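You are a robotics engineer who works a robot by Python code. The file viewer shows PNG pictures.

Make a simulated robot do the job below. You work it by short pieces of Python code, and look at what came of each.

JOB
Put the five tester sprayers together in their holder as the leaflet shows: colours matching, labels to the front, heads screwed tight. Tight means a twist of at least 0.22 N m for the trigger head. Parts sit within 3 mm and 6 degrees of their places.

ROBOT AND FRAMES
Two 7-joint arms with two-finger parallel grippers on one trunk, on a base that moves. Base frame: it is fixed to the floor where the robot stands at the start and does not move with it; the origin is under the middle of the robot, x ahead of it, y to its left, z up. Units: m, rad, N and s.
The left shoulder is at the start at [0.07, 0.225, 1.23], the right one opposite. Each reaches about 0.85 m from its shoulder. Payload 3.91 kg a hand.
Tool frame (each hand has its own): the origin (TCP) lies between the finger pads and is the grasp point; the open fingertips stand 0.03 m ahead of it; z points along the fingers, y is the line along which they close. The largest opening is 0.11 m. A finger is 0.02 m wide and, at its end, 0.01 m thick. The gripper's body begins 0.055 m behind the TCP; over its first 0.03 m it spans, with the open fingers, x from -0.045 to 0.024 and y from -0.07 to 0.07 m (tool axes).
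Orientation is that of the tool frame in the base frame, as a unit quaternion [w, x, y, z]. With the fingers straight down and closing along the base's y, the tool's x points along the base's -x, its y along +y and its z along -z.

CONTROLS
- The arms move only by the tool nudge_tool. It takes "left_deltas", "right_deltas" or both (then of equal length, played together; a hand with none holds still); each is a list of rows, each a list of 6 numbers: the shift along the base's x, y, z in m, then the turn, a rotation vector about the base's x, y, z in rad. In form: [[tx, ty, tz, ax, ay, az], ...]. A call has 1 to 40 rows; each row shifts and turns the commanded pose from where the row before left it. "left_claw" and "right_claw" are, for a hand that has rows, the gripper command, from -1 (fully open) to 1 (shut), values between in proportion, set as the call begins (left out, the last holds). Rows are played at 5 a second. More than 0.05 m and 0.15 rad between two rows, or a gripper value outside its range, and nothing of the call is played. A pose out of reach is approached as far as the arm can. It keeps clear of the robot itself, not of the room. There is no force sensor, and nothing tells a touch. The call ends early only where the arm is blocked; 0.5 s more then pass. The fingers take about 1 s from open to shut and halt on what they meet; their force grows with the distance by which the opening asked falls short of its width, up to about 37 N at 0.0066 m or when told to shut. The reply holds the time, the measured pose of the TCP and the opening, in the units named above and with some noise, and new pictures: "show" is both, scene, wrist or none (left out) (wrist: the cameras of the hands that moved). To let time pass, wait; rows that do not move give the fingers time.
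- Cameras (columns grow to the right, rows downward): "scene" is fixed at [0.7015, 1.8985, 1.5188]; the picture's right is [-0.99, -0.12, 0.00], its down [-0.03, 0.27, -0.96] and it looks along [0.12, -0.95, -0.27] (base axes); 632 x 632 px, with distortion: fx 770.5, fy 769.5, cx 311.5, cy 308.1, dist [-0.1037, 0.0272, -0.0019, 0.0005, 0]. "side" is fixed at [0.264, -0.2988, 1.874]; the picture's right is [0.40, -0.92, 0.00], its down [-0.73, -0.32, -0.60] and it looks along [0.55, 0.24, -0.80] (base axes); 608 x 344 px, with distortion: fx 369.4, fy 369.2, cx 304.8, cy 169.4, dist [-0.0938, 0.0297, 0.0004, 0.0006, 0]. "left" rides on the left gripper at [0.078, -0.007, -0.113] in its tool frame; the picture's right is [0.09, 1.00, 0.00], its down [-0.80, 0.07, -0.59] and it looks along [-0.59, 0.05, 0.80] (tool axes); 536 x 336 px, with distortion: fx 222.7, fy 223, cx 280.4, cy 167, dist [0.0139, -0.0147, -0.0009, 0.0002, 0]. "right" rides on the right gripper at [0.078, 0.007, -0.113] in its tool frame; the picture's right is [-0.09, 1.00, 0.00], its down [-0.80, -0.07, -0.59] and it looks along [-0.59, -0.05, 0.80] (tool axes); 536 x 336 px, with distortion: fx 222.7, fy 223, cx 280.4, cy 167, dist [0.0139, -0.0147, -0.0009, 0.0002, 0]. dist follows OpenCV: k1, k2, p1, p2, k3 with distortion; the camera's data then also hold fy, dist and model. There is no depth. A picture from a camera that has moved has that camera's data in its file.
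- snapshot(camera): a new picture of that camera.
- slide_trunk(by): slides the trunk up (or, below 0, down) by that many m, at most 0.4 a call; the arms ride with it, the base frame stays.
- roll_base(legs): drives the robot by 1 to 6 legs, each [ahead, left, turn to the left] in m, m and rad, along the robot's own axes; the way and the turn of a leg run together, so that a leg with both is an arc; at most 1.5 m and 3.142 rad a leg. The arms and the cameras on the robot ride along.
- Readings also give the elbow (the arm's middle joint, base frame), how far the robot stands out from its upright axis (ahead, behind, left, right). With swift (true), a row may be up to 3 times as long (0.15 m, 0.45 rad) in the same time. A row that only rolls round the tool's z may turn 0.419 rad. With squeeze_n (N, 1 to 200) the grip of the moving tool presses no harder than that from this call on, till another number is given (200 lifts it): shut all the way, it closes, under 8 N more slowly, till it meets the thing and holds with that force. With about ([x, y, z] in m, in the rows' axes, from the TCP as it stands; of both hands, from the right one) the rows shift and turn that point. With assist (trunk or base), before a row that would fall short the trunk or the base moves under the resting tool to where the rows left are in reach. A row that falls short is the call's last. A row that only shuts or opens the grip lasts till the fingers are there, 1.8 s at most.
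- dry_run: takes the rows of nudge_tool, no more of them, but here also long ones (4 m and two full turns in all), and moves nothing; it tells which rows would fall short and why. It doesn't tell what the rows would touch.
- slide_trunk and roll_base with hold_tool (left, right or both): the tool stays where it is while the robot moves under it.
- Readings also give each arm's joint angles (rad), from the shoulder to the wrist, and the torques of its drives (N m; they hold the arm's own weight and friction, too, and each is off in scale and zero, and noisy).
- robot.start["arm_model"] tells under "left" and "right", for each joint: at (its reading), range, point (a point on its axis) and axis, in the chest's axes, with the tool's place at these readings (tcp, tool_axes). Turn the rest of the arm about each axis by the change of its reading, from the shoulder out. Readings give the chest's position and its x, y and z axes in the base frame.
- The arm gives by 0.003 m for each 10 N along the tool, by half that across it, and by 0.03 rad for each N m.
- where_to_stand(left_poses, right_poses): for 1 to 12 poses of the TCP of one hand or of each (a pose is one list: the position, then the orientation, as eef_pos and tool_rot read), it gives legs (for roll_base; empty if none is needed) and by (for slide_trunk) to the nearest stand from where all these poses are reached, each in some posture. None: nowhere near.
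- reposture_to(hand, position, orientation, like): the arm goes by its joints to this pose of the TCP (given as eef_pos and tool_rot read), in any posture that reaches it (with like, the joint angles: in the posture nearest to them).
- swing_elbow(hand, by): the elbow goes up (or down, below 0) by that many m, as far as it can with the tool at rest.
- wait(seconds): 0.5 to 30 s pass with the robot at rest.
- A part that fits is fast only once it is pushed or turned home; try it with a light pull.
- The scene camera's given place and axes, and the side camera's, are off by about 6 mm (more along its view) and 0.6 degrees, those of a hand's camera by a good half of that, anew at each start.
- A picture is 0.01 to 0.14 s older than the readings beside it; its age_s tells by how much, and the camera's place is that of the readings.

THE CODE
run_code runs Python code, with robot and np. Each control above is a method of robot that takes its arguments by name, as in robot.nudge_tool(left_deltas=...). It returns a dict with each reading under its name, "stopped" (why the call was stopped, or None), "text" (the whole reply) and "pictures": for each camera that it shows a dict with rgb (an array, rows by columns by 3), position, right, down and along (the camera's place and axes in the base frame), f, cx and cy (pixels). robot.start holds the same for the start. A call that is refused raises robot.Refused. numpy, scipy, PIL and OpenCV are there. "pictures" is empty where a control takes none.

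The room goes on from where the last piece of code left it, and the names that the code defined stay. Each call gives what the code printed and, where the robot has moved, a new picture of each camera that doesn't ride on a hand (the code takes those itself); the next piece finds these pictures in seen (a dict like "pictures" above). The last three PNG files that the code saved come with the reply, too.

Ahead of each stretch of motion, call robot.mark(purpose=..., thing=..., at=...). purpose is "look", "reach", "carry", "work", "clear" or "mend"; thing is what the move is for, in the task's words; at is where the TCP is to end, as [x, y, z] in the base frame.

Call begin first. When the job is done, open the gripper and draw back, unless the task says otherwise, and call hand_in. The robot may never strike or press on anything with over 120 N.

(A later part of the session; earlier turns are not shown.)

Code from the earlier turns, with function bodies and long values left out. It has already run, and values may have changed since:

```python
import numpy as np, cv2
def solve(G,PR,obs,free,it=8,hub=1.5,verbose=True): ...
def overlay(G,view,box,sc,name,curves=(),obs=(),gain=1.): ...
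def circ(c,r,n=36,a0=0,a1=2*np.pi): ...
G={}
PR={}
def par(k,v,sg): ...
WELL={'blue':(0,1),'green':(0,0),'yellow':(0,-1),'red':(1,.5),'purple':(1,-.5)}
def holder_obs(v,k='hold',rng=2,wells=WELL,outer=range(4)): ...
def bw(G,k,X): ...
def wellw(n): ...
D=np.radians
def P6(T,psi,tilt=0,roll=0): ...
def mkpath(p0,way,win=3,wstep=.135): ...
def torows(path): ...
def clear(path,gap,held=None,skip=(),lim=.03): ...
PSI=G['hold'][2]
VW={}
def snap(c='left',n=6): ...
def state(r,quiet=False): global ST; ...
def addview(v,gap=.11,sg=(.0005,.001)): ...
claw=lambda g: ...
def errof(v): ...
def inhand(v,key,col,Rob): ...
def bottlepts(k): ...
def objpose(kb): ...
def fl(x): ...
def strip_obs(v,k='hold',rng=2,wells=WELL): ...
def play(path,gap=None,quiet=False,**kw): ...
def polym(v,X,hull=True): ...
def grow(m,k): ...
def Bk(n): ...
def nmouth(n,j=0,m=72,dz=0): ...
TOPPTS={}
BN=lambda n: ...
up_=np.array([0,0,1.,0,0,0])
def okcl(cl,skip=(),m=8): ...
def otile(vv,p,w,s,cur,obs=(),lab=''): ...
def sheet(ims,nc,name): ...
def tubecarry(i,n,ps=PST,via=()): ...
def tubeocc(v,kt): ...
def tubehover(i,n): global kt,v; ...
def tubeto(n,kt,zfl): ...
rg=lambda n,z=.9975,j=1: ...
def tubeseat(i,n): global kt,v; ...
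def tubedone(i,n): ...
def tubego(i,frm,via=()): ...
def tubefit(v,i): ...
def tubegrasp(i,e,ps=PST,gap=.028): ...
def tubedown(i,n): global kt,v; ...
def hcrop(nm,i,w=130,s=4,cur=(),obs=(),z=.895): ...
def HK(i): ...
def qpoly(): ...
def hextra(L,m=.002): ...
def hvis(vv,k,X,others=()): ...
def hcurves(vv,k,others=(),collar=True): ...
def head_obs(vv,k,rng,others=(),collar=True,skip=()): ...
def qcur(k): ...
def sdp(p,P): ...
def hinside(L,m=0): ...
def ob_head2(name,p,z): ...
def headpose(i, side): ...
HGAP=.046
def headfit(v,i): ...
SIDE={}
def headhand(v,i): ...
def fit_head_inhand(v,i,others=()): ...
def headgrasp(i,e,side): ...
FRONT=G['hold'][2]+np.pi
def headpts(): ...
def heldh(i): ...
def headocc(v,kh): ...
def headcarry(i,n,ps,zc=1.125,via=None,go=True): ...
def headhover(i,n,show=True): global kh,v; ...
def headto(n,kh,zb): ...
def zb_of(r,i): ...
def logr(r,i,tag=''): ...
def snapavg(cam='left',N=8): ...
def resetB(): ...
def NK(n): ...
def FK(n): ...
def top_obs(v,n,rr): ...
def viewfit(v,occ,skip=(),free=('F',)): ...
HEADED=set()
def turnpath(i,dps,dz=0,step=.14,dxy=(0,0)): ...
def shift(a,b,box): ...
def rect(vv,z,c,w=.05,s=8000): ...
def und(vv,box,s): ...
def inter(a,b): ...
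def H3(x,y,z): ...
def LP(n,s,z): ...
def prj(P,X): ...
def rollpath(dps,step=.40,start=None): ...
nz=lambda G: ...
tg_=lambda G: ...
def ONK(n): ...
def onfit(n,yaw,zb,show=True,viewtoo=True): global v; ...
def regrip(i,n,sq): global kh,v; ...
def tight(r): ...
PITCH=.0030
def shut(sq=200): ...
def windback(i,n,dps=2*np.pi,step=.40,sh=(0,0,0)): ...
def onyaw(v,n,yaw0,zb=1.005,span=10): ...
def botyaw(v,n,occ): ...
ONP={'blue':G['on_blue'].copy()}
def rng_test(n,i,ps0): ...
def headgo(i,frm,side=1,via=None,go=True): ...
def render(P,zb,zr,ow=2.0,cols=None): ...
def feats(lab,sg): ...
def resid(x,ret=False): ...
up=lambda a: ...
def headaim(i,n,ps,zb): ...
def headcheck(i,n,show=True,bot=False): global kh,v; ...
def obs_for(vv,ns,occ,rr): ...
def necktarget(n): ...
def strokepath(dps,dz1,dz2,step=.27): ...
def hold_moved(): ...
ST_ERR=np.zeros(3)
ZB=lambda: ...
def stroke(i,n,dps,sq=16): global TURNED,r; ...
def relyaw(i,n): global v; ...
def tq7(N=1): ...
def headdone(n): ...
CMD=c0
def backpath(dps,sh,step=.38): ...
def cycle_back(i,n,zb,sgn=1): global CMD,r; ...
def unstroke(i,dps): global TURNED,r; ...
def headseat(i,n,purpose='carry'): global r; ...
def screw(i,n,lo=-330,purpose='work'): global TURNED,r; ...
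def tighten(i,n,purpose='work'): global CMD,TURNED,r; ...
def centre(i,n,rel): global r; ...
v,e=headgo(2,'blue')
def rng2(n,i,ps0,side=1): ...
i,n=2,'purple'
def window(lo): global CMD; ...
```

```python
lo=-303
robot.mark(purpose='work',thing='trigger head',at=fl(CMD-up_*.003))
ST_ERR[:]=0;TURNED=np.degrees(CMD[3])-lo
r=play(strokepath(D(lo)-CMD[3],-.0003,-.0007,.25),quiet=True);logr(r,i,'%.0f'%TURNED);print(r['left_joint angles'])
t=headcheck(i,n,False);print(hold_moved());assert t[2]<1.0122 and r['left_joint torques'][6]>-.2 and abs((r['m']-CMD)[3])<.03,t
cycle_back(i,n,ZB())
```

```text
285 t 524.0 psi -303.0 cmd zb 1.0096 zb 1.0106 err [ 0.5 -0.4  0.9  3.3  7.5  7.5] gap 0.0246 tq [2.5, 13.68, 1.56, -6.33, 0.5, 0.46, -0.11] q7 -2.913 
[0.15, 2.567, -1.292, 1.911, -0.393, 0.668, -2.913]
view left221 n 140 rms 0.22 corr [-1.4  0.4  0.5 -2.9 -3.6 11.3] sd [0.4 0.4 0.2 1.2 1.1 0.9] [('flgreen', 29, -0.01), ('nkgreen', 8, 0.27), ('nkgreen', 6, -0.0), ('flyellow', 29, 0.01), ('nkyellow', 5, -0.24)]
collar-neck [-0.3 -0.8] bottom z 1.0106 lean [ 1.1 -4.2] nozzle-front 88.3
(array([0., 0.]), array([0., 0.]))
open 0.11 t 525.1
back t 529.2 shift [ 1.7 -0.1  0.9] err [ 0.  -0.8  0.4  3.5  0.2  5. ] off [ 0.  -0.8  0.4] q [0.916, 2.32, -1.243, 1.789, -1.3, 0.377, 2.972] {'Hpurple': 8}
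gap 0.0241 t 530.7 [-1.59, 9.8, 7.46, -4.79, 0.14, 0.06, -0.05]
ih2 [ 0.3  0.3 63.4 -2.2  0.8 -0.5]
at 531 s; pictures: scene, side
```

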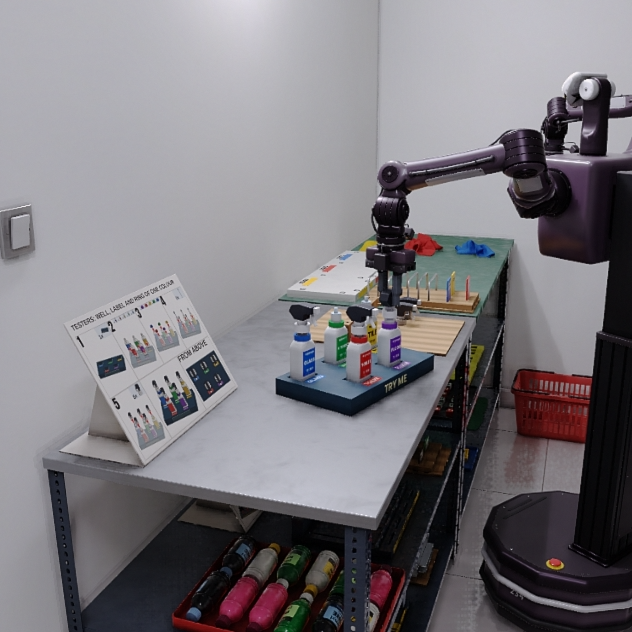

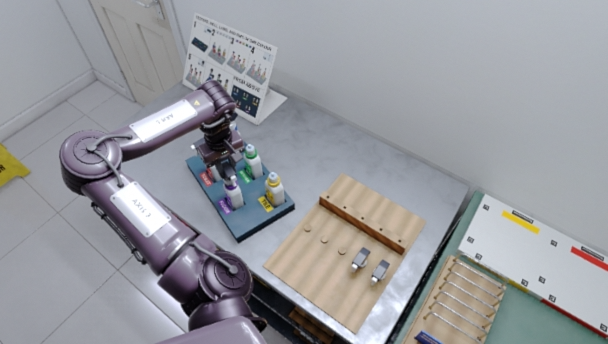

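```python
def rest_strokes(i,n):
    for k in range(2):
        stroke(i,n,-2*np.pi);hm=hold_moved();print(hm)
        assert r['left_joint torques'][6]>-.2 and r['left_finger_gap']<.0256 and np.abs(hm).max()<1.5 and abs((r['m']-CMD)[3])<.03
        cycle_back(i,n,ZB())
def tighten(i,n,purpose='work'):
    global TURNED,r,CMD
    robot.mark(purpose=purpose,thing='trigger head',at=fl(CMD))
    c0=CMD.copy();dps=D(-25)-CMD[3];p1=turnpath(i,dps,PITCH*dps/(2*np.pi),.149);CMD=p1[-1].copy();p2=turnpath(i,-D(14),0,.05);CMD=c0
    r=play(np.vstack([p1,p2[1:]]),quiet=True,squeeze_n=25);TURNED=1085;logr(r,i);hy,by,o=relyaw(i,n)
    for k in range(5):
        q=r['left_joint torques'][6]
        if q<-.44:break
        r=play(turnpath(i,-D(np.clip((q+.50)/.036,2,5)),0,.14),quiet=True);logr(r,i);hy,by,o=relyaw(i,n)
    assert r['left_joint torques'][6]<-.42
    return hy,by
robot.mark(purpose='work',thing='trigger head',at=fl(CMD-up_*.006))
rest_strokes(i,n);hy,by=tighten(i,n);hy,by=centre(i,n,hy-by)
```

```text
645 t 536.1 psi -303.0 cmd zb 1.0084 zb 1.0089 err [-0.3 -0.5  0.5  5.  -0.6  9.8] gap 0.0246 tq [2.04, 15.4, 2.29, -9.7, 0.68, -0.4, -0.03] q7 -2.889 
(array([0., 0.]), array([0., 0.]))
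open 0.1097 t 537.5
back t 541.6 shift [-0.   0.8 -0.4] err [-0.   0.1 -0.2 12.1  3.5  1. ] off [-0.   0.4 -0.3] q [0.911, 2.325, -1.258, 1.798, -1.272, 0.374, 2.985] {'Hpurple': 8}
gap 0.0244 t 542.9 [-1.71, 9.86, 7.14, -4.81, 0.04, -0.03, -0.12]
ih2 [-0.2  0.2 62.8 -0.8  1.9 -0.4]
1005 t 548.3 psi -303.0 cmd zb 1.0056 zb 1.0055 err [-0.2  0.  -0.1 11.  -2.1  6.1] gap 0.0246 tq [1.94, 15.88, 1.74, -8.91, 0.53, -0.4, -0.02] q7 -2.868 
(array([0., 0.]), array([0., 0.]))
open 0.11 t 549.4
back t 553.5 shift [ 0.  -0.4  0.3] err [ 1.4  0.1 -1.  10.  -4.1  6.2] off [ 1.4  0.1 -1. ] q [0.937, 2.306, -1.26, 1.78, -1.306, 0.363, 2.972] {'Hpurple': 8}
gap 0.0245 t 554.6 [-1.37, 9.24, 7.85, -4.37, 0.22, 0.12, -0.01]
ih2 [ 0.5  0.3 62.8 -3.2  1.9 -2.1]
 t 557.9 psi -39.0 cmd zb 1.0045 zb 1.0062 err [-2.3  1.1  1.6 25.  -4.8 -0.9] gap 0.0245 tq [-0.49, 11.44, 6.4, -3.86, 0.93, 0.39, -0.45] q7 1.405 
view left228 n 131 rms 0.21 corr [-0.2 -0.2  1.1 -0.4 -5.8 11.6] sd [0.3 0.3 0.2 1.2 0.8 0.6] []
collar-neck [-1.   0.3] bottom z 1.0053 lean [ 4.1 -4.5] nozzle-front -6.2
purple head-neck [-0.   0.1] zb 1.0044 nozzle-front -5.7 inliers 45
purple bottle yaw -7.7 shift [-0.9  0.3] 37
  >> head -5.7 bottle -7.7 rel 2.0
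 t 558.8 psi -29.8 cmd zb 1.0045 zb 1.0058 err [-0.6 -1.3  1.3  5.9 -7.6  2.3] gap 0.0245 tq [0.28, 12.19, 6.75, -5.46, 0.23, -0.02, -0.02] q7 1.541 
view left229 n 127 rms 0.18 corr [ 0.  -1.6  0.1 -1.3  2.9  1.5] sd [0.3 0.4 0.2 1.3 0.9 0.6] []
collar-neck [-0.6 -1. ] bottom z 1.0054 lean [ 6.9 -7. ] nozzle-front 1.1
purple head-neck [ 0.5 -1.4] zb 1.0043 nozzle-front 1.3 inliers 44
purple bottle yaw -0.1 shift [-0.9 -0.6] 38
  >> head 1.3 bottle -0.1 rel 1.4
(array([0., 0.]), array([0., 0.]))
at 559 s; pictures: scene, side, a.png
```

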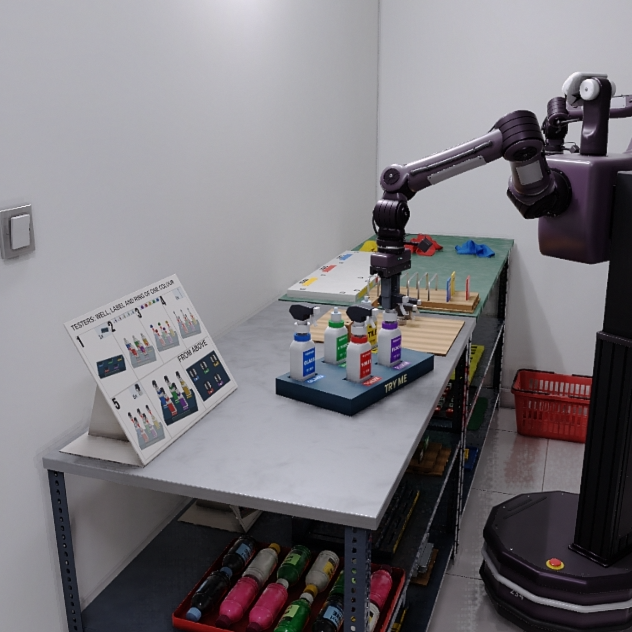

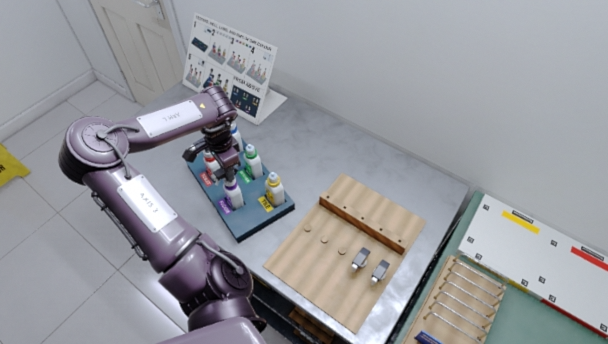

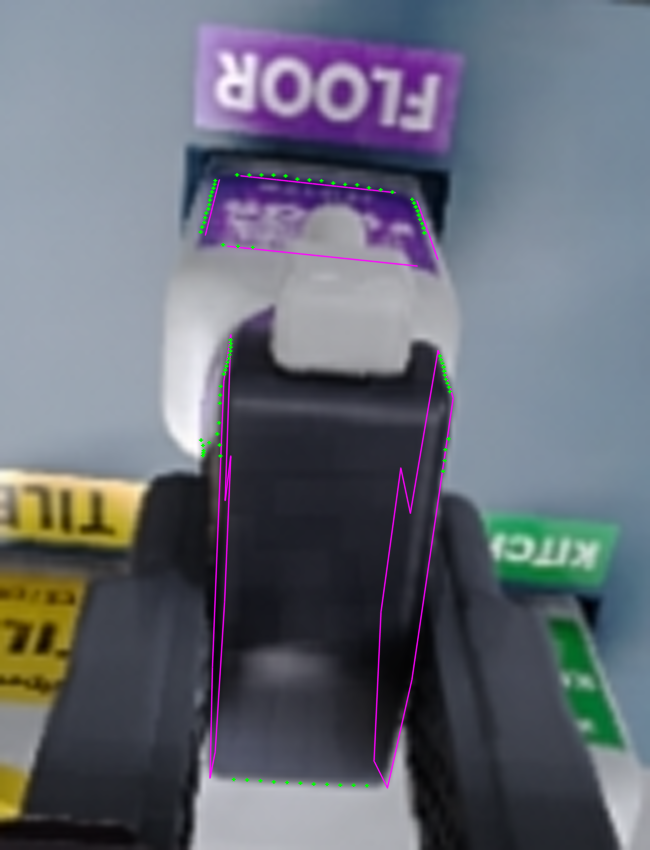

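```python
headdone('purple')
BY={}
for n_,nms in(('green',['left161','left164','left186']),('yellow',['left216','left219','left186'])):
    ys=[]
    for nm in nms:
        vv=VW[nm];botyaw(vv,n_,np.zeros_like(vv.free));ys.append(np.degrees((G['B_'+n_][2]-FRONT+np.pi)%(2*np.pi)-np.pi))
    BY[n_]=float(np.median(ys))
print(BY)
p_=headgo(3,'purple',0,go=False);print(p_.round(3));print(robot.dry_run(left_deltas=torows(np.vstack([p_,headpose(3,0)])))['text'][:200])
```

```text
green bottle yaw -0.6 shift [-0.6  0.5] 47
green bottle yaw 0.0 shift [-0.5  0.4] 44
green bottle yaw -0.3 shift [0.5 2. ] 48
yellow bottle yaw -0.7 shift [-0.   0.2] 47
yellow bottle yaw -0.5 shift [-0.   0.2] 44
yellow bottle yaw -0.9 shift [0.8 1. ] 35
{'green': -0.31460349831168816, 'yellow': -0.7458570677678077}
29 {'H3': 17, 'H4': 22, 'Bpurple': 12, 'Hpurple': 10}
[[ 0.741  0.145  1.067 -0.521  0.     0.   ]
 [ 0.741  0.145  1.072 -0.521  0.     0.   ]
 [ 0.741  0.145  1.085 -0.521  0.     0.   ]
 [ 0.741  0.144  1.102 -0.528  0.     0.   ]
 [ 0.741  0.136  1.116 -0.59   0.     0.   ]
 [ 0.74   0.119  1.127 -0.711  0.     0.   ]
 [ 0.739  0.104  1.132 -0.842  0.     0.   ]
 [ 0.738  0.092  1.132 -0.974  0.     0.   ]
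 [ 0.737  0.081  1.129 -1.106  0.     0.   ]
 [ 0.737  0.07   1.126 -1.238  0.     0.   ]
 [ 0.736  0.059  1.123 -1.369  0.     0.   ]
 [ 0.736  0.048  1.121 -1.501  0.     0.   ]
 [ 0.735  0.037  1.118 -1.633  0.     0.   ]
 [ 0.734  0.026  1.115 -1.765  0.     0.   ]
 [ 0.734  0.016  1.113 -1.897  0.     0.   ]
 [ 0.733  0.005  1.11  -2.028  0.     0.   ]
 [ 0.733 -0.006  1.107 -2.16   0.     0.   ]
 [ 0.732 -0.017  1.104 -2.292  0.     0.   ]
 [ 0.731 -0.029  1.101 -2.424  0.     0.   ]
 [ 0.73  -0.05   1.094 -2.554  0.     0.   ]
 [ 0.728 -0.084  1.08  -2.683  0.     0.   ]
 [ 0.726 -0.12   1.066 -2.812  0.     0.   ]
 [ 0.724 -0.156  1.051 -2.94   0.     0.   ]
 [ 0.722 -0.192  1.037 -3.069  0.     0.   ]
 [ 0.72  -0.228  1.022 -3.198  0.     0.   ]
 [ 0.718 -0.26   1.007 -3.308  0.     0.   ]
 [ 0.718 -0.275  0.991 -3.359  0.     0.   ]
 [ 0.717 -0.278  0.978 -3.362  0.     0.   ]
 [ 0.717 -0.279  0.973 -3.362  0.     0.   ]]
every row is in reach
at 559 s; pictures: scene, side
```

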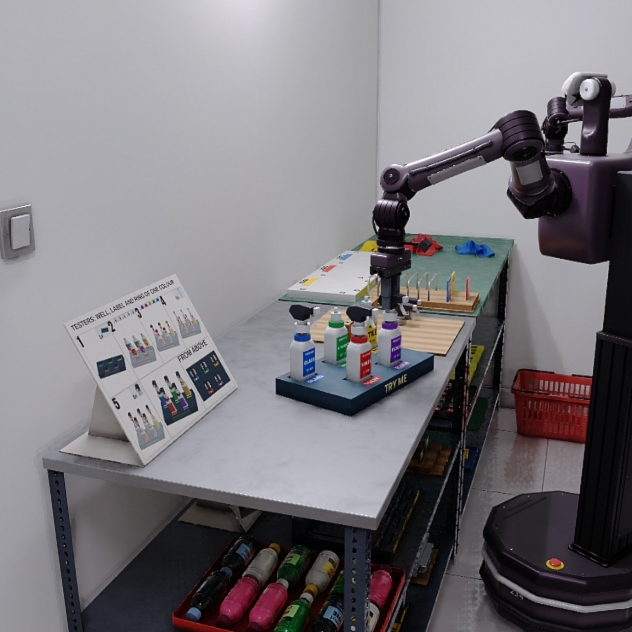

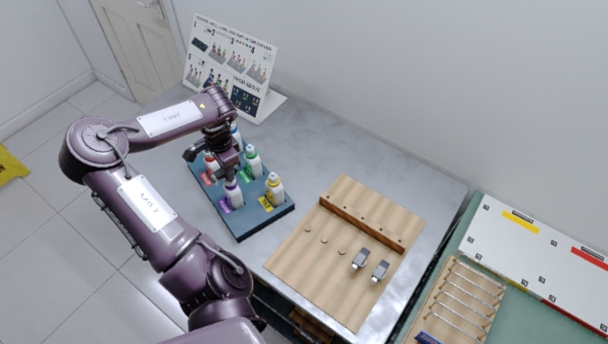

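```python
def headgo(i,frm,side=1):
    g=headpose(i,side);hv=g+up_*.045
    a=CMD+up_*.048;u=(hv-CMD)[:2];L=np.linalg.norm(u);u=u/L;dps=hv[3]-CMD[3]
    b=CMD.copy();b[:2]+=u*.04;b[2]=1.135;b[3]+=dps*.1
    s=min((CMD[1]+.05)/-u[1],L-.03);c=CMD.copy();c[:2]+=u*s;c[2]=1.105;c[3]+=dps*s/L
    d=hv.copy();d[2]+=.03;d[:2]-=u*.004;d[3]-=dps*.04
    path=mkpath(CMD,[(a,.018),(b,.035),(c,.046),(d,.04),(hv,.018)])
    cl=clear(path,HGAP);print(len(path),cl)
    t=robot.dry_run(left_deltas=torows(np.vstack([path,g])))['text'];assert 'every' in t,t
    okcl(cl,('H'+frm,'B'+frm,'H%d'%i),11);assert cl['H'+frm]>=8
    robot.mark(purpose='clear',thing='trigger head',at=fl(a));r=robot.nudge_tool(left_deltas=[[0]*6],left_claw=claw(HGAP),squeeze_n=200);state(r,True);print('open',r['left_finger_gap'])
    robot.mark(purpose='reach',thing='trigger head',at=fl(hv))
    r=play(path,HGAP)
    v=snap();addview(v,ST['left_finger_gap'],(.001,.002))
    e,o=headfit(v,i)
    overlay(G,v,(160,0,430,210),3.5,'b.png',qcur(HK(i))+(qcur(HK(i+1)) if i<4 else []),o);return v,e
i,n=3,'green'
v,e=headgo(i,'purple',0)
assert np.abs(e[:3]).max()<.004
v,kh,o=headgrasp(i,e,0)
```

```text
28 {'H3': 17, 'H4': 22, 'Bpurple': 12, 'Hpurple': 10}
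open 0.0454
t 566.1 rows 27 stop None gap 0.0454 err [-0.7  0.5 -1.5  8.5 -3.7  2.7] chest z 1.2786
  q [-0.777, 2.334, 0.325, 1.963, -0.827, 0.262, -0.052] tq [13.77, 5.93, 5.52, -3.79, 0.16, 0.03, -0.07]
hh3 [ 717.2 -279.  2919.9] err [-0.4  0.  -1.2  9.  -3.5  0.4] n 275 rms 0.23
t 567.5 rows 6 stop None gap 0.0454 err [1.6 0.7 0.5 5.9 3.3 4.2] chest z 1.2786
  q [-0.922, 2.356, 0.335, 1.899, -0.744, 0.211, -0.065] tq [14.76, 5.06, 4.83, -2.91, 0.13, -0.11, -0.02]
gap 0.0244 t 568.4 [15.29, 4.82, 4.67, -2.68, 0.03, -0.03, -0.05]
ih3 [-1.1  0.3 63.4 -3.  -5.  -0.5] [0.2 0.1 0.5 2.6 2.9 3.3] [('eFG+', 8, 0.0, 0.08), ('eFG-', 8, 0.02, 0.07), ('xF', 11, -0.03, 0.13), ('eHA+', 2, 0.16, 0.02), ('cb', 17, -0.12, 0.25), ('cs', 5, 0.06, 0.19), ('ct', 2, 0.19, 0.62)]
at 568 s; pictures: scene, side, b.png, a.png
```

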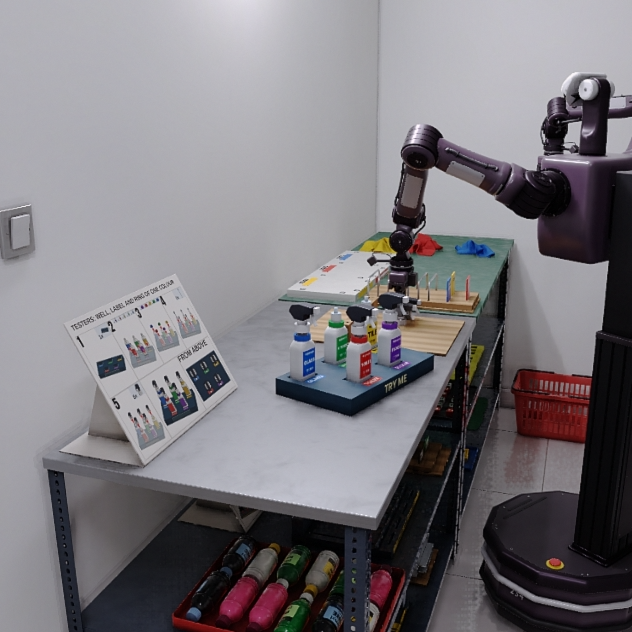

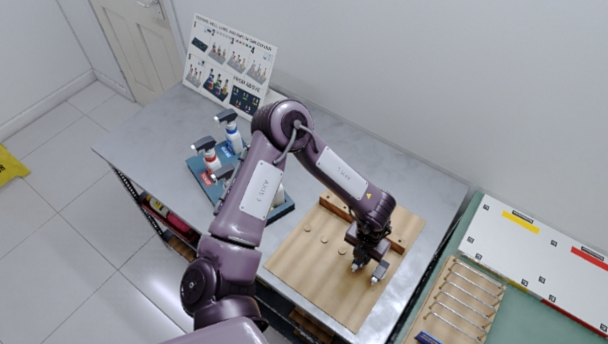

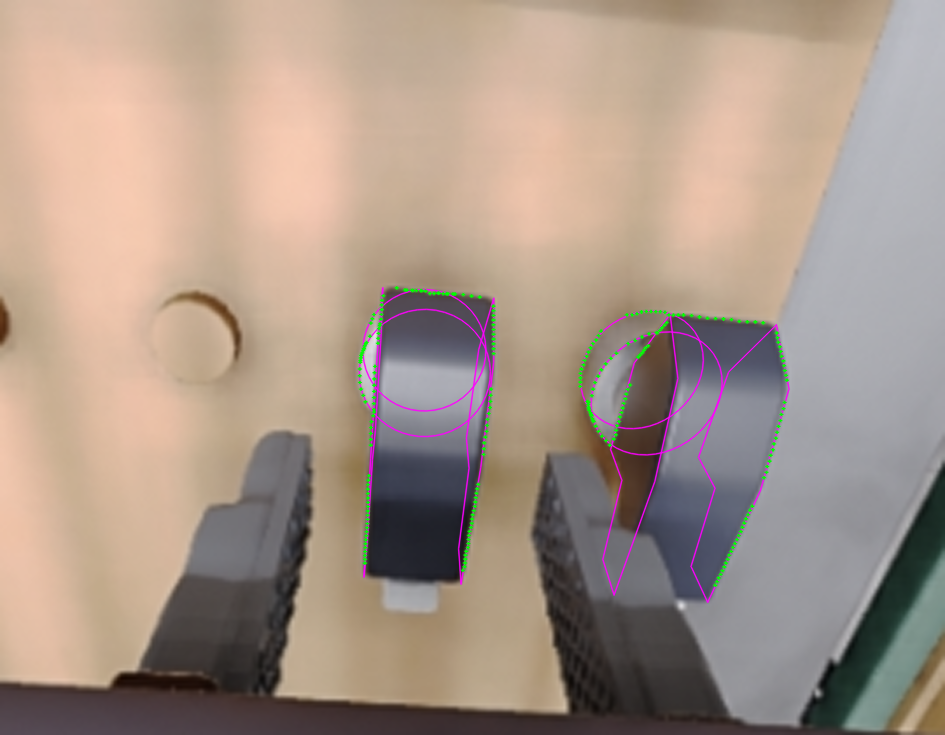

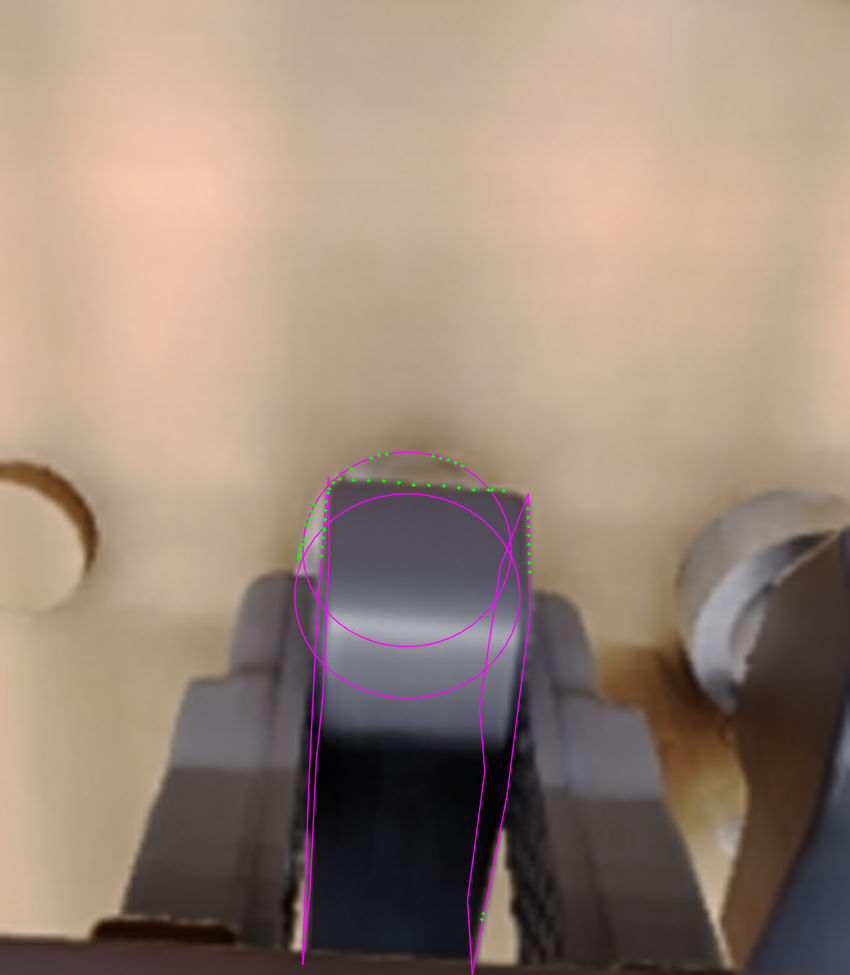

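```python
import inspect
print(CMD,np.degrees(CMD[3]),i,n,SIDE,BY)
```

```text
[ 0.7175 -0.2788  0.9291 -3.3687  0.0021 -0.0003] -193.0136655602466 3 green {0: 1, 1: 1, 2: 1, 3: 0} {'green': -0.31460349831168816, 'yellow': -0.7458570677678077}
at 568 s; pictures: none, as the robot has not moved
```

```python
ps=PSI-np.pi+D(12.7+BY[n])
r=headcarry(i,n,ps)
logr(r,i)
t=headcheck(i,n)
```

```text
21 {'H4': 21, 'Bgreen': 24, '*H4': 28, '*board': 0, '*Byellow': 29, '*Bgreen': 4}
t 573.5 rows 20 stop None gap 0.0244 err [-0.   0.3  0.3  7.8  2.1 -1.3] chest z 1.2783
  q [0.12, 2.155, -0.887, 1.3, -0.993, 0.747, -1.422] tq [4.57, 20.49, 4.39, -7.48, 0.14, 0.1, -0.03]
 t 573.5 psi -198.2 cmd zb 1.0215 zb 1.0218 err [-0.   0.3  0.3  7.8  2.1 -1.3] gap 0.0244 tq [4.57, 20.49, 4.39, -7.48, 0.14, 0.1, -0.03] q7 -1.422 
view left233 n 109 rms 0.26 corr [-0.   0.4  1.8  2.3 -0.9  8.1] sd [0.4 0.4 0.2 1.3 1.  0.8] [('flyellow', 36, 0.01), ('nkyellow', 2, 0.05), ('nkyellow', 8, -0.28)]
collar-neck [-1.6  0.8] bottom z 1.0212 lean [ 8.6 -4.6] nozzle-front 13.2
at 574 s; pictures: scene, side, a.png, b.png
```

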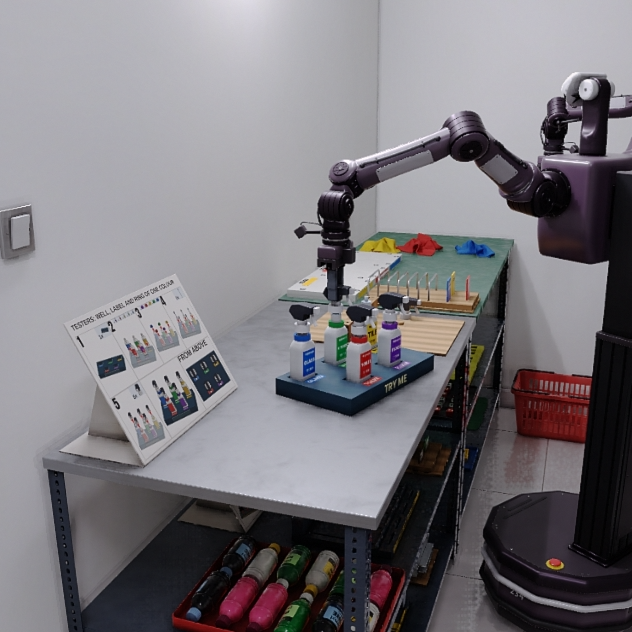

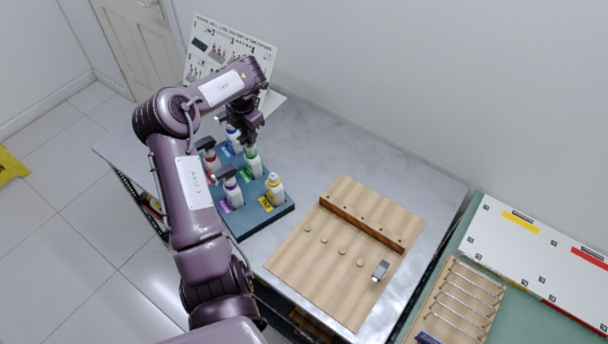

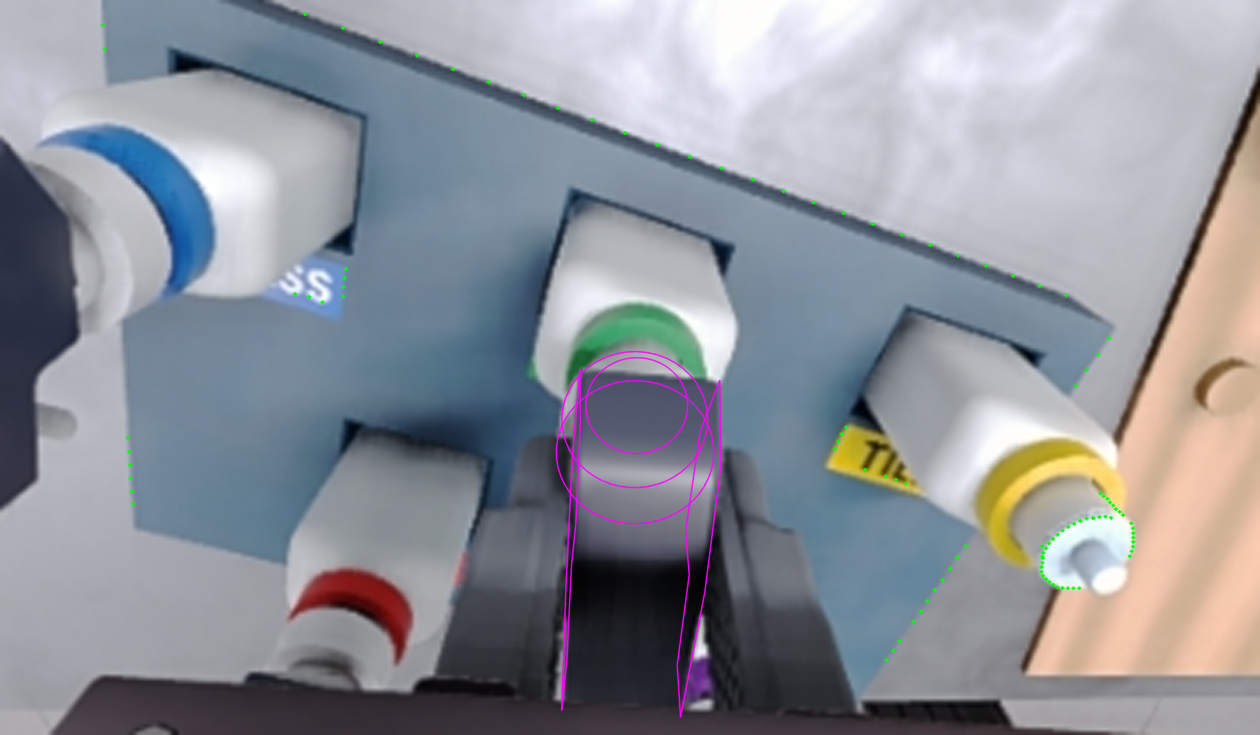

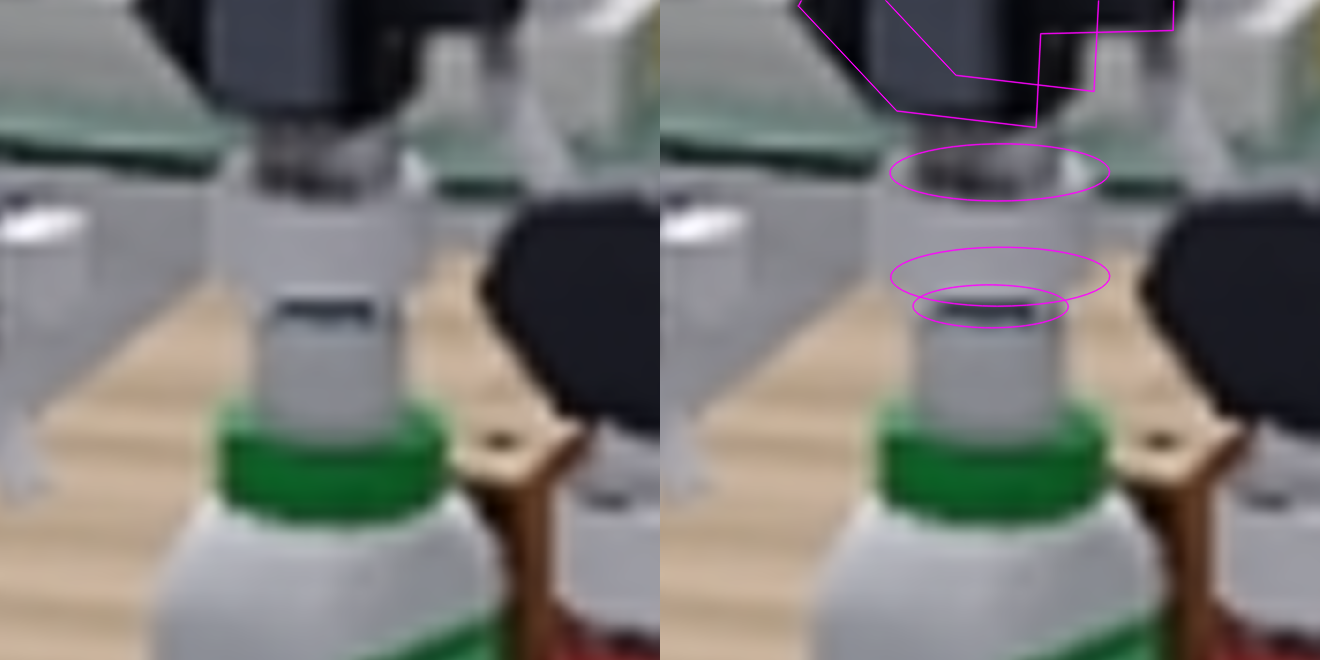

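```python
sc=snap('scene',16);sd_=snap('side',16)
R,t=objpose(kh);y0=np.arctan2(R[1,0],R[0,0])
rt=np.array([-.99,-.12]);rt/=np.linalg.norm(rt);al=np.array([.12,-.99]);al/=np.linalg.norm(al)
for m in ['blue','red','purple','green']:
    k='on_tmp'
    p0=np.r_[t[:2],y0,t[2]] if m=='green' else np.r_[BN(m),ONP[m][2],1.0047]
    par(k,p0,[.003,.0003,.01,.002])
    for rr in(2,1.5,1):
        o=head_obs(sc,ONK('tmp'),rr);s_=solve(G,PR,o,[k],verbose=False)
    print(m,'vs model',((G[k]-p0)*1000).round(1),'vs neck',((G[k][:2]-BN(m))*1000).round(1),(s_[k]*1000).round(2),[(x.tag,len(x.uv),float(x.res(G).mean().round(2))) for x in o])
    if m=='green':oo=o
pp=sc.proj(G,np.array([[*BN(n),1.03]]))[0]
pr=sc.proj(G,np.array([[*BN('red'),1.02]]))[0]
ps_=sd_.proj(G,np.array([[*BN(n),1.03]]))[0]
sheet([otile(sc,pp,60,11,[]),otile(sc,pp,60,11,qcur(ONK('tmp'))+[nmouth(n,1)],oo),otile(sc,pr,60,11,qcur(ONK('red'))),otile(sd_,ps_,60,11,qcur(kh)+[nmouth(n,1)])],2,'b.png')
```

```text
blue vs model [0.7 0.  2.6 0.3] vs neck [0.7 0. ] [0.32 0.3  9.81 0.22] [('eDE-', 15, -0.19), ('xD', 9, 0.05), ('eEF-', 15, -0.08), ('eFG-', 11, 0.05), ('eGH+', 14, -0.11), ('xG', 6, 0.21), ('eHA+', 18, -0.23), ('cb', 30, 0.17), ('cs', 2, -0.28), ('ct', 28, -0.15)]
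red vs model [-0.   0.   0.6 -0.4] vs neck [-0.  0.] [0.29 0.3  9.83 0.22] [('eDE-', 15, -0.01), ('xD', 11, 0.06), ('eEF-', 15, 0.04), ('eFG-', 11, 0.03), ('eGH+', 2, 0.17), ('xG', 7, 0.39), ('eHA+', 16, -0.14), ('cb', 35, 0.14), ('cs', 8, 0.46), ('ct', 22, -0.11)]
purple vs model [ 0.  -0.   0.9 -0.1] vs neck [ 0. -0.] [0.32 0.3  9.87 0.24] [('eDE-', 13, -0.24), ('xD', 11, -0.2), ('eEF-', 15, -0.21), ('eFG-', 11, -0.13), ('eGH+', 7, -0.31), ('xG', 8, 0.43), ('eHA+', 18, -0.0), ('cb', 31, -0.13), ('cs', 8, -0.35), ('ct', 14, -0.14)]
green vs model [ 2.6 -0.  -0.3 -0.3] vs neck [1.  0.8] [0.28 0.3  9.84 0.23] [('eBC-', 3, 0.14), ('eCD+', 7, -0.16), ('eDE-', 15, -0.38), ('xD', 11, 0.08), ('eEF-', 15, -0.1), ('eFG-', 11, 0.14), ('xG', 5, -0.14), ('eHA+', 15, 0.05), ('cb', 32, -0.36), ('cs', 3, 0.12), ('cs', 8, 0.43), ('ct', 34, -0.06), ('ct', 5, 0.23)]
at 574 s; pictures: b.png
```

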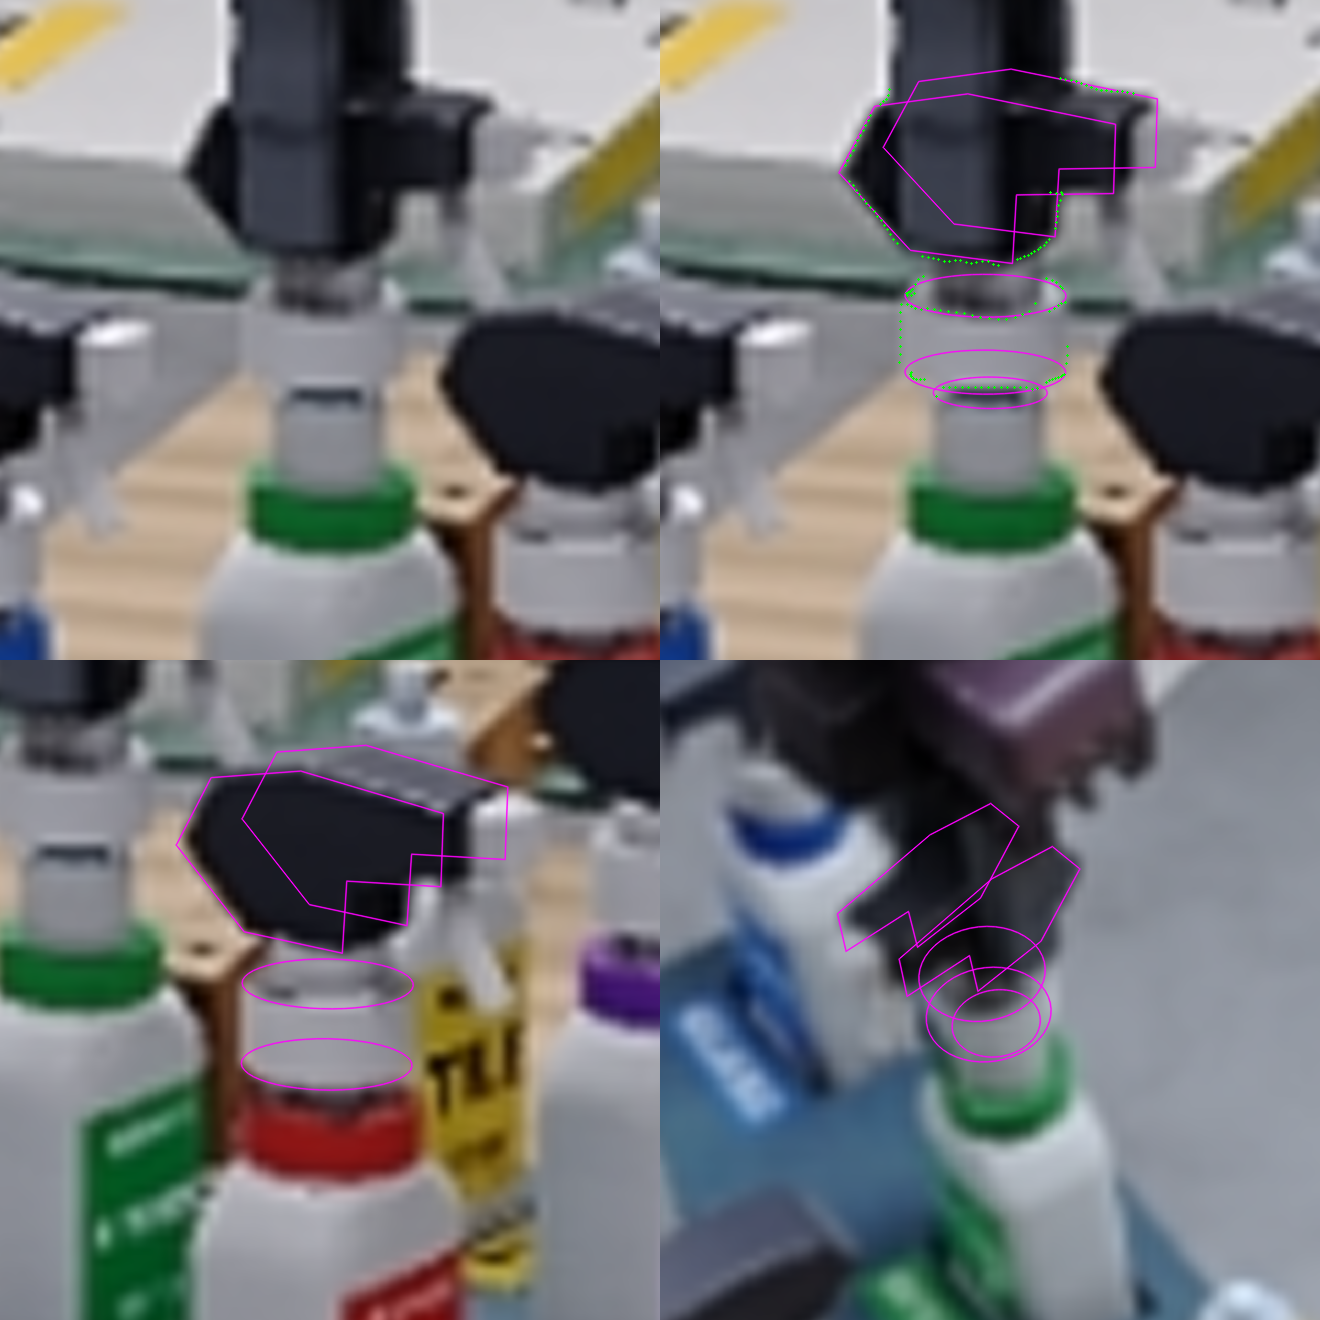

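```python
print({k:(G[k]*1000).round(1) for k in G if k.startswith('q')},G['F_green'])
G['ihz']=np.zeros(6);kz=inhand(v,'ihz','h',np.eye(3));kz.z0=0
def fing(sy):
    return [lambda G,y=y:bw(G,kz,[[-.01,sy*y,-.03],[-.01,sy*y,.03],[.01,sy*y,.03],[.01,sy*y,-.03]]) for y in(.0122,.0222)]
pp=sc.proj(G,np.array([[*BN(n),1.07]]))[0]
sheet([otile(sc,pp,60,11,[]),otile(sc,pp,60,11,fing(1)+fing(-1))],2,'b.png')
```

```text
{'qA': array([34.6, 61.5]), 'qB': array([34.3, 46.3]), 'qC': array([12. , 43.7]), 'qD': array([11.2, 28.5]), 'qE': array([-12.5,  28.8]), 'qF': array([-29.2,  44.3]), 'qG': array([-20.8,  59.9]), 'qH': array([ 0.7, 64.8]), 'qw': array([12.]), 'qcol': array([17.3, 17.1, 12.5]), 'qnoz': array([45. ,  7.5, 48. , 61. ])} [0. 0.]
at 574 s; pictures: b.png
```

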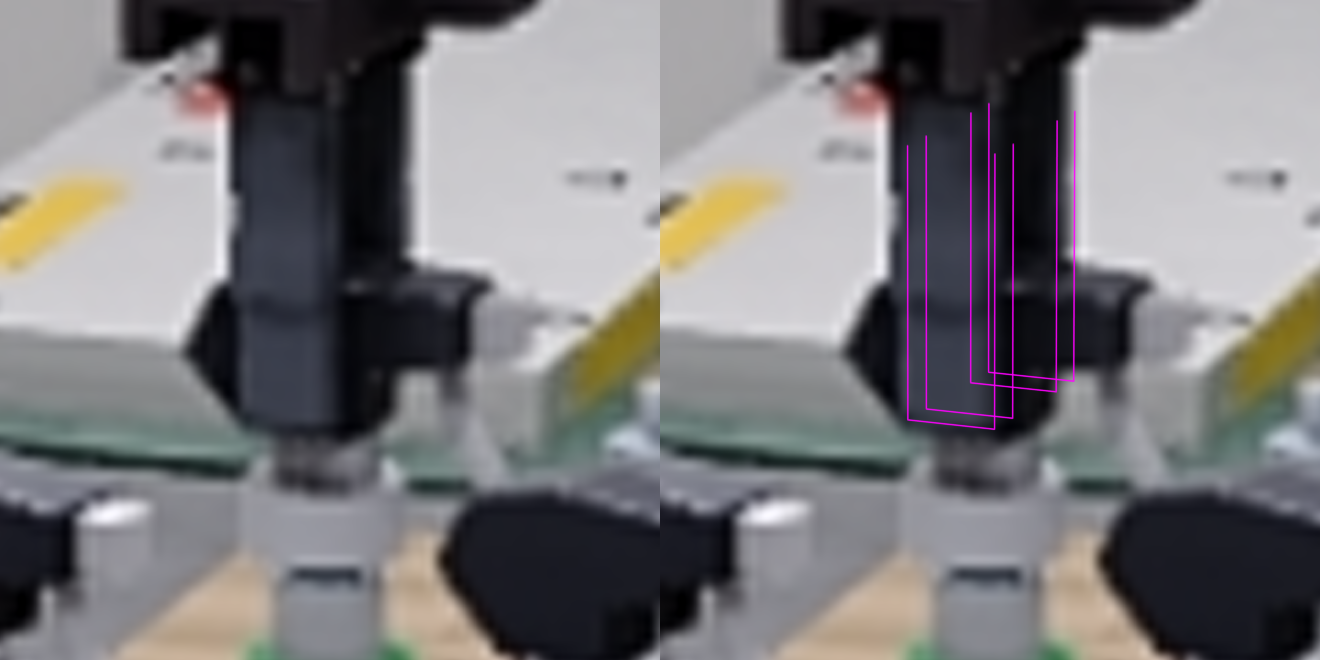

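```python
print(PR['F_yellow'],PR['flr'],PR['nkr'],{m:((BN(m)-wellw(m)[:2])*1000).round(1) for m in WELL},G['ntop'],G['neck'])
```

```text
(array([0., 0.]), array([0.0006, 0.0006])) (array([0.012]), array([0.0005])) (array([0.012]), array([0.0005])) {'blue': array([-0.3, -0.4]), 'green': array([-0. ,  0.3]), 'yellow': array([0.1, 0.4]), 'red': array([-0.2, -0.7]), 'purple': array([-0.1, -0.1])} [1.016] [0.0109 0.0123]
at 574 s; pictures: none, as the robot has not moved
```

```python
RTOP=1.0047-.0037
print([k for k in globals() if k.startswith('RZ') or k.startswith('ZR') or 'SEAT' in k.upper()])
def rarc(m,z,rad=None):return lambda G:circ([*BN(m),G['rtz'][0]+z],G['rr'][0] if rad is None else rad,72)
par('rtz',[1.0015],[.002]);par('rr',[.019],[.0004])
G['F_yellow'][:]=0
im=None
oc=headocc(v,kh)
overlay(G,v,(100,0,460,210),3.5,'a.png',[rarc(m,0) for m in WELL]+[rarc(m,-.0132) for m in WELL]+qcur(ONK('blue'))+qcur(ONK('red'))+[nmouth('yellow',1)]+[lambda G,m=m:circ([*BN(m),1.0047],.0123,48) for m in('green','yellow')],[])
pp=sc.proj(G,np.array([[*BN(n),1.0]]))[0]
sheet([otile(sc,pp,40,16,[rarc(n,0),rarc(n,-.0132),nmouth(n,1)]),otile(sc,pp,40,16,[])],2,'b.png')
```

```text
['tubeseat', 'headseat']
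at 574 s; pictures: a.png, b.png
```

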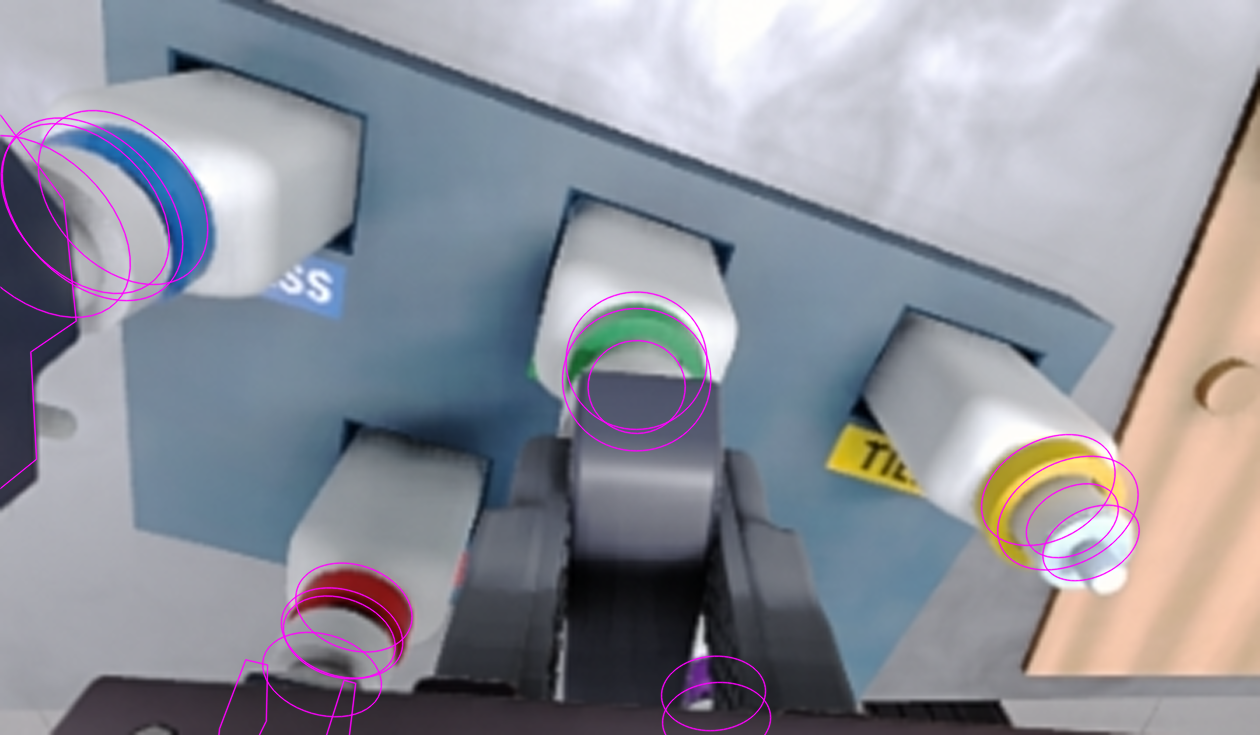

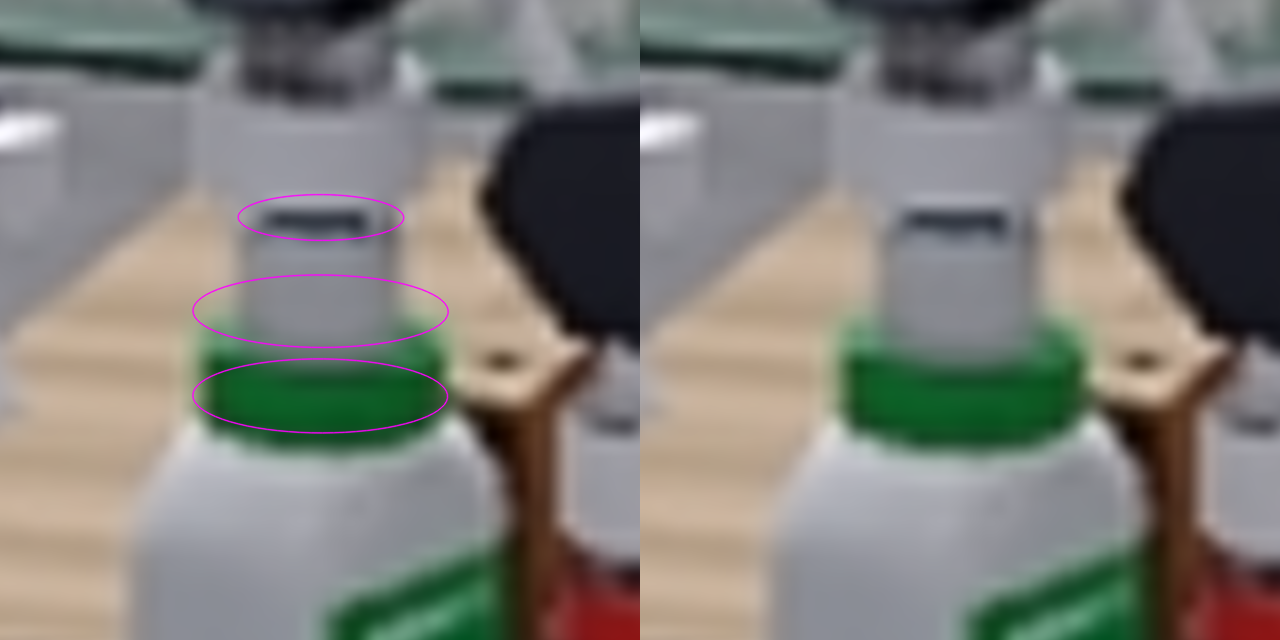

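```python
def viewfit0(v,occ,skip=(),wide=True,verbose=True):
    f0=v.free.copy();f1=f0&~grow(occ,2) if occ is not None else f0
    hb={m:polym(v,np.vstack([bottlepts(Bk(m))]+[circ([*BN(m),z],.02,12) for z in(.99,1.005)]+TOPPTS.get(m,[]))) for m in WELL}
    PR['v_'+v.name]=(np.zeros(6),np.array([.002]*3+[.006]*3))
    for rr in(4,3,1.5,1):
        v.free=f1&~grow(np.any(list(hb.values()),0),2);o=strip_obs(v,rng=min(rr,2))
        oh=holder_obs(v,rng=min(rr,2),wells=())
        v.free=f1
        for m in WELL:
            if m in skip:continue
            if m in HEADED:o+=head_obs(v,ONK(m),rr)
            else:o+=top_obs(v,m,rr)
        sd=solve(G,PR,o,['v_'+v.name],verbose=False)
    v.free=f0
    if verbose:print('view',v.name,'n',sum(len(x.uv) for x in o),'rms %.2f'%np.sqrt(np.mean(np.concatenate([x.res(G) for x in o])**2)),'corr',(G['v_'+v.name]*1000).round(1),'sd',(sd['v_'+v.name]*1000).round(1),[(x.tag,len(x.uv),float(x.res(G).mean().round(2))) for x in o+oh])
    return o+oh
o=viewfit0(v,headocc(v,kh),skip=(n,))
R,t=objpose(kh);print('collar-neck',((t[:2]-BN(n))*1000).round(1),t[2],(R[:2,2]*1000).round(1),(errof(v)*1000).round(1))
G['rtz'][0]=.9968
overlay(G,v,(40,0,460,210),3.2,'a.png',[rarc(m,-.012) for m in WELL]+qcur(ONK('blue'))+qcur(ONK('red')),o)
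```

```text
view left233 n 260 rms 0.31 corr [ 0.3 -0.5 -0.4 -5.8 -1.5  1.5] sd [0.3 0.2 0.1 1.  1.1 0.5] [('sblue1', 4, -0.74), ('sblue2', 4, -0.2), ('sblue3', 2, 0.52), ('syellow0', 4, 0.24), ('syellow1', 8, 0.14), ('syellow3', 2, 0.32), ('eDE+', 15, -0.09), ('eEF+', 15, -0.09), ('eFG-', 11, -0.17), ('xF', 11, -0.11), ('eGH-', 14, -0.24), ('eHA-', 22, -0.05), ('cb', 36, -0.13), ('cs', 2, 0.65), ('cs', 8, -0.34), ('ct', 23, -0.2), ('flyellow', 33, -0.05), ('cb', 32, -0.09), ('ct', 14, -0.57), ('h0', 9, 0.44), ('h1', 4, -0.67), ('h2', 13, -0.1), ('h3', 25, 0.32)]
collar-neck [ 1.7 -0.6] 1.0217788757050974 [1.6 1.4] [ 1.4 -0.6  0.3  8.9 -3.8 -1.2]
at 574 s; pictures: a.png
```

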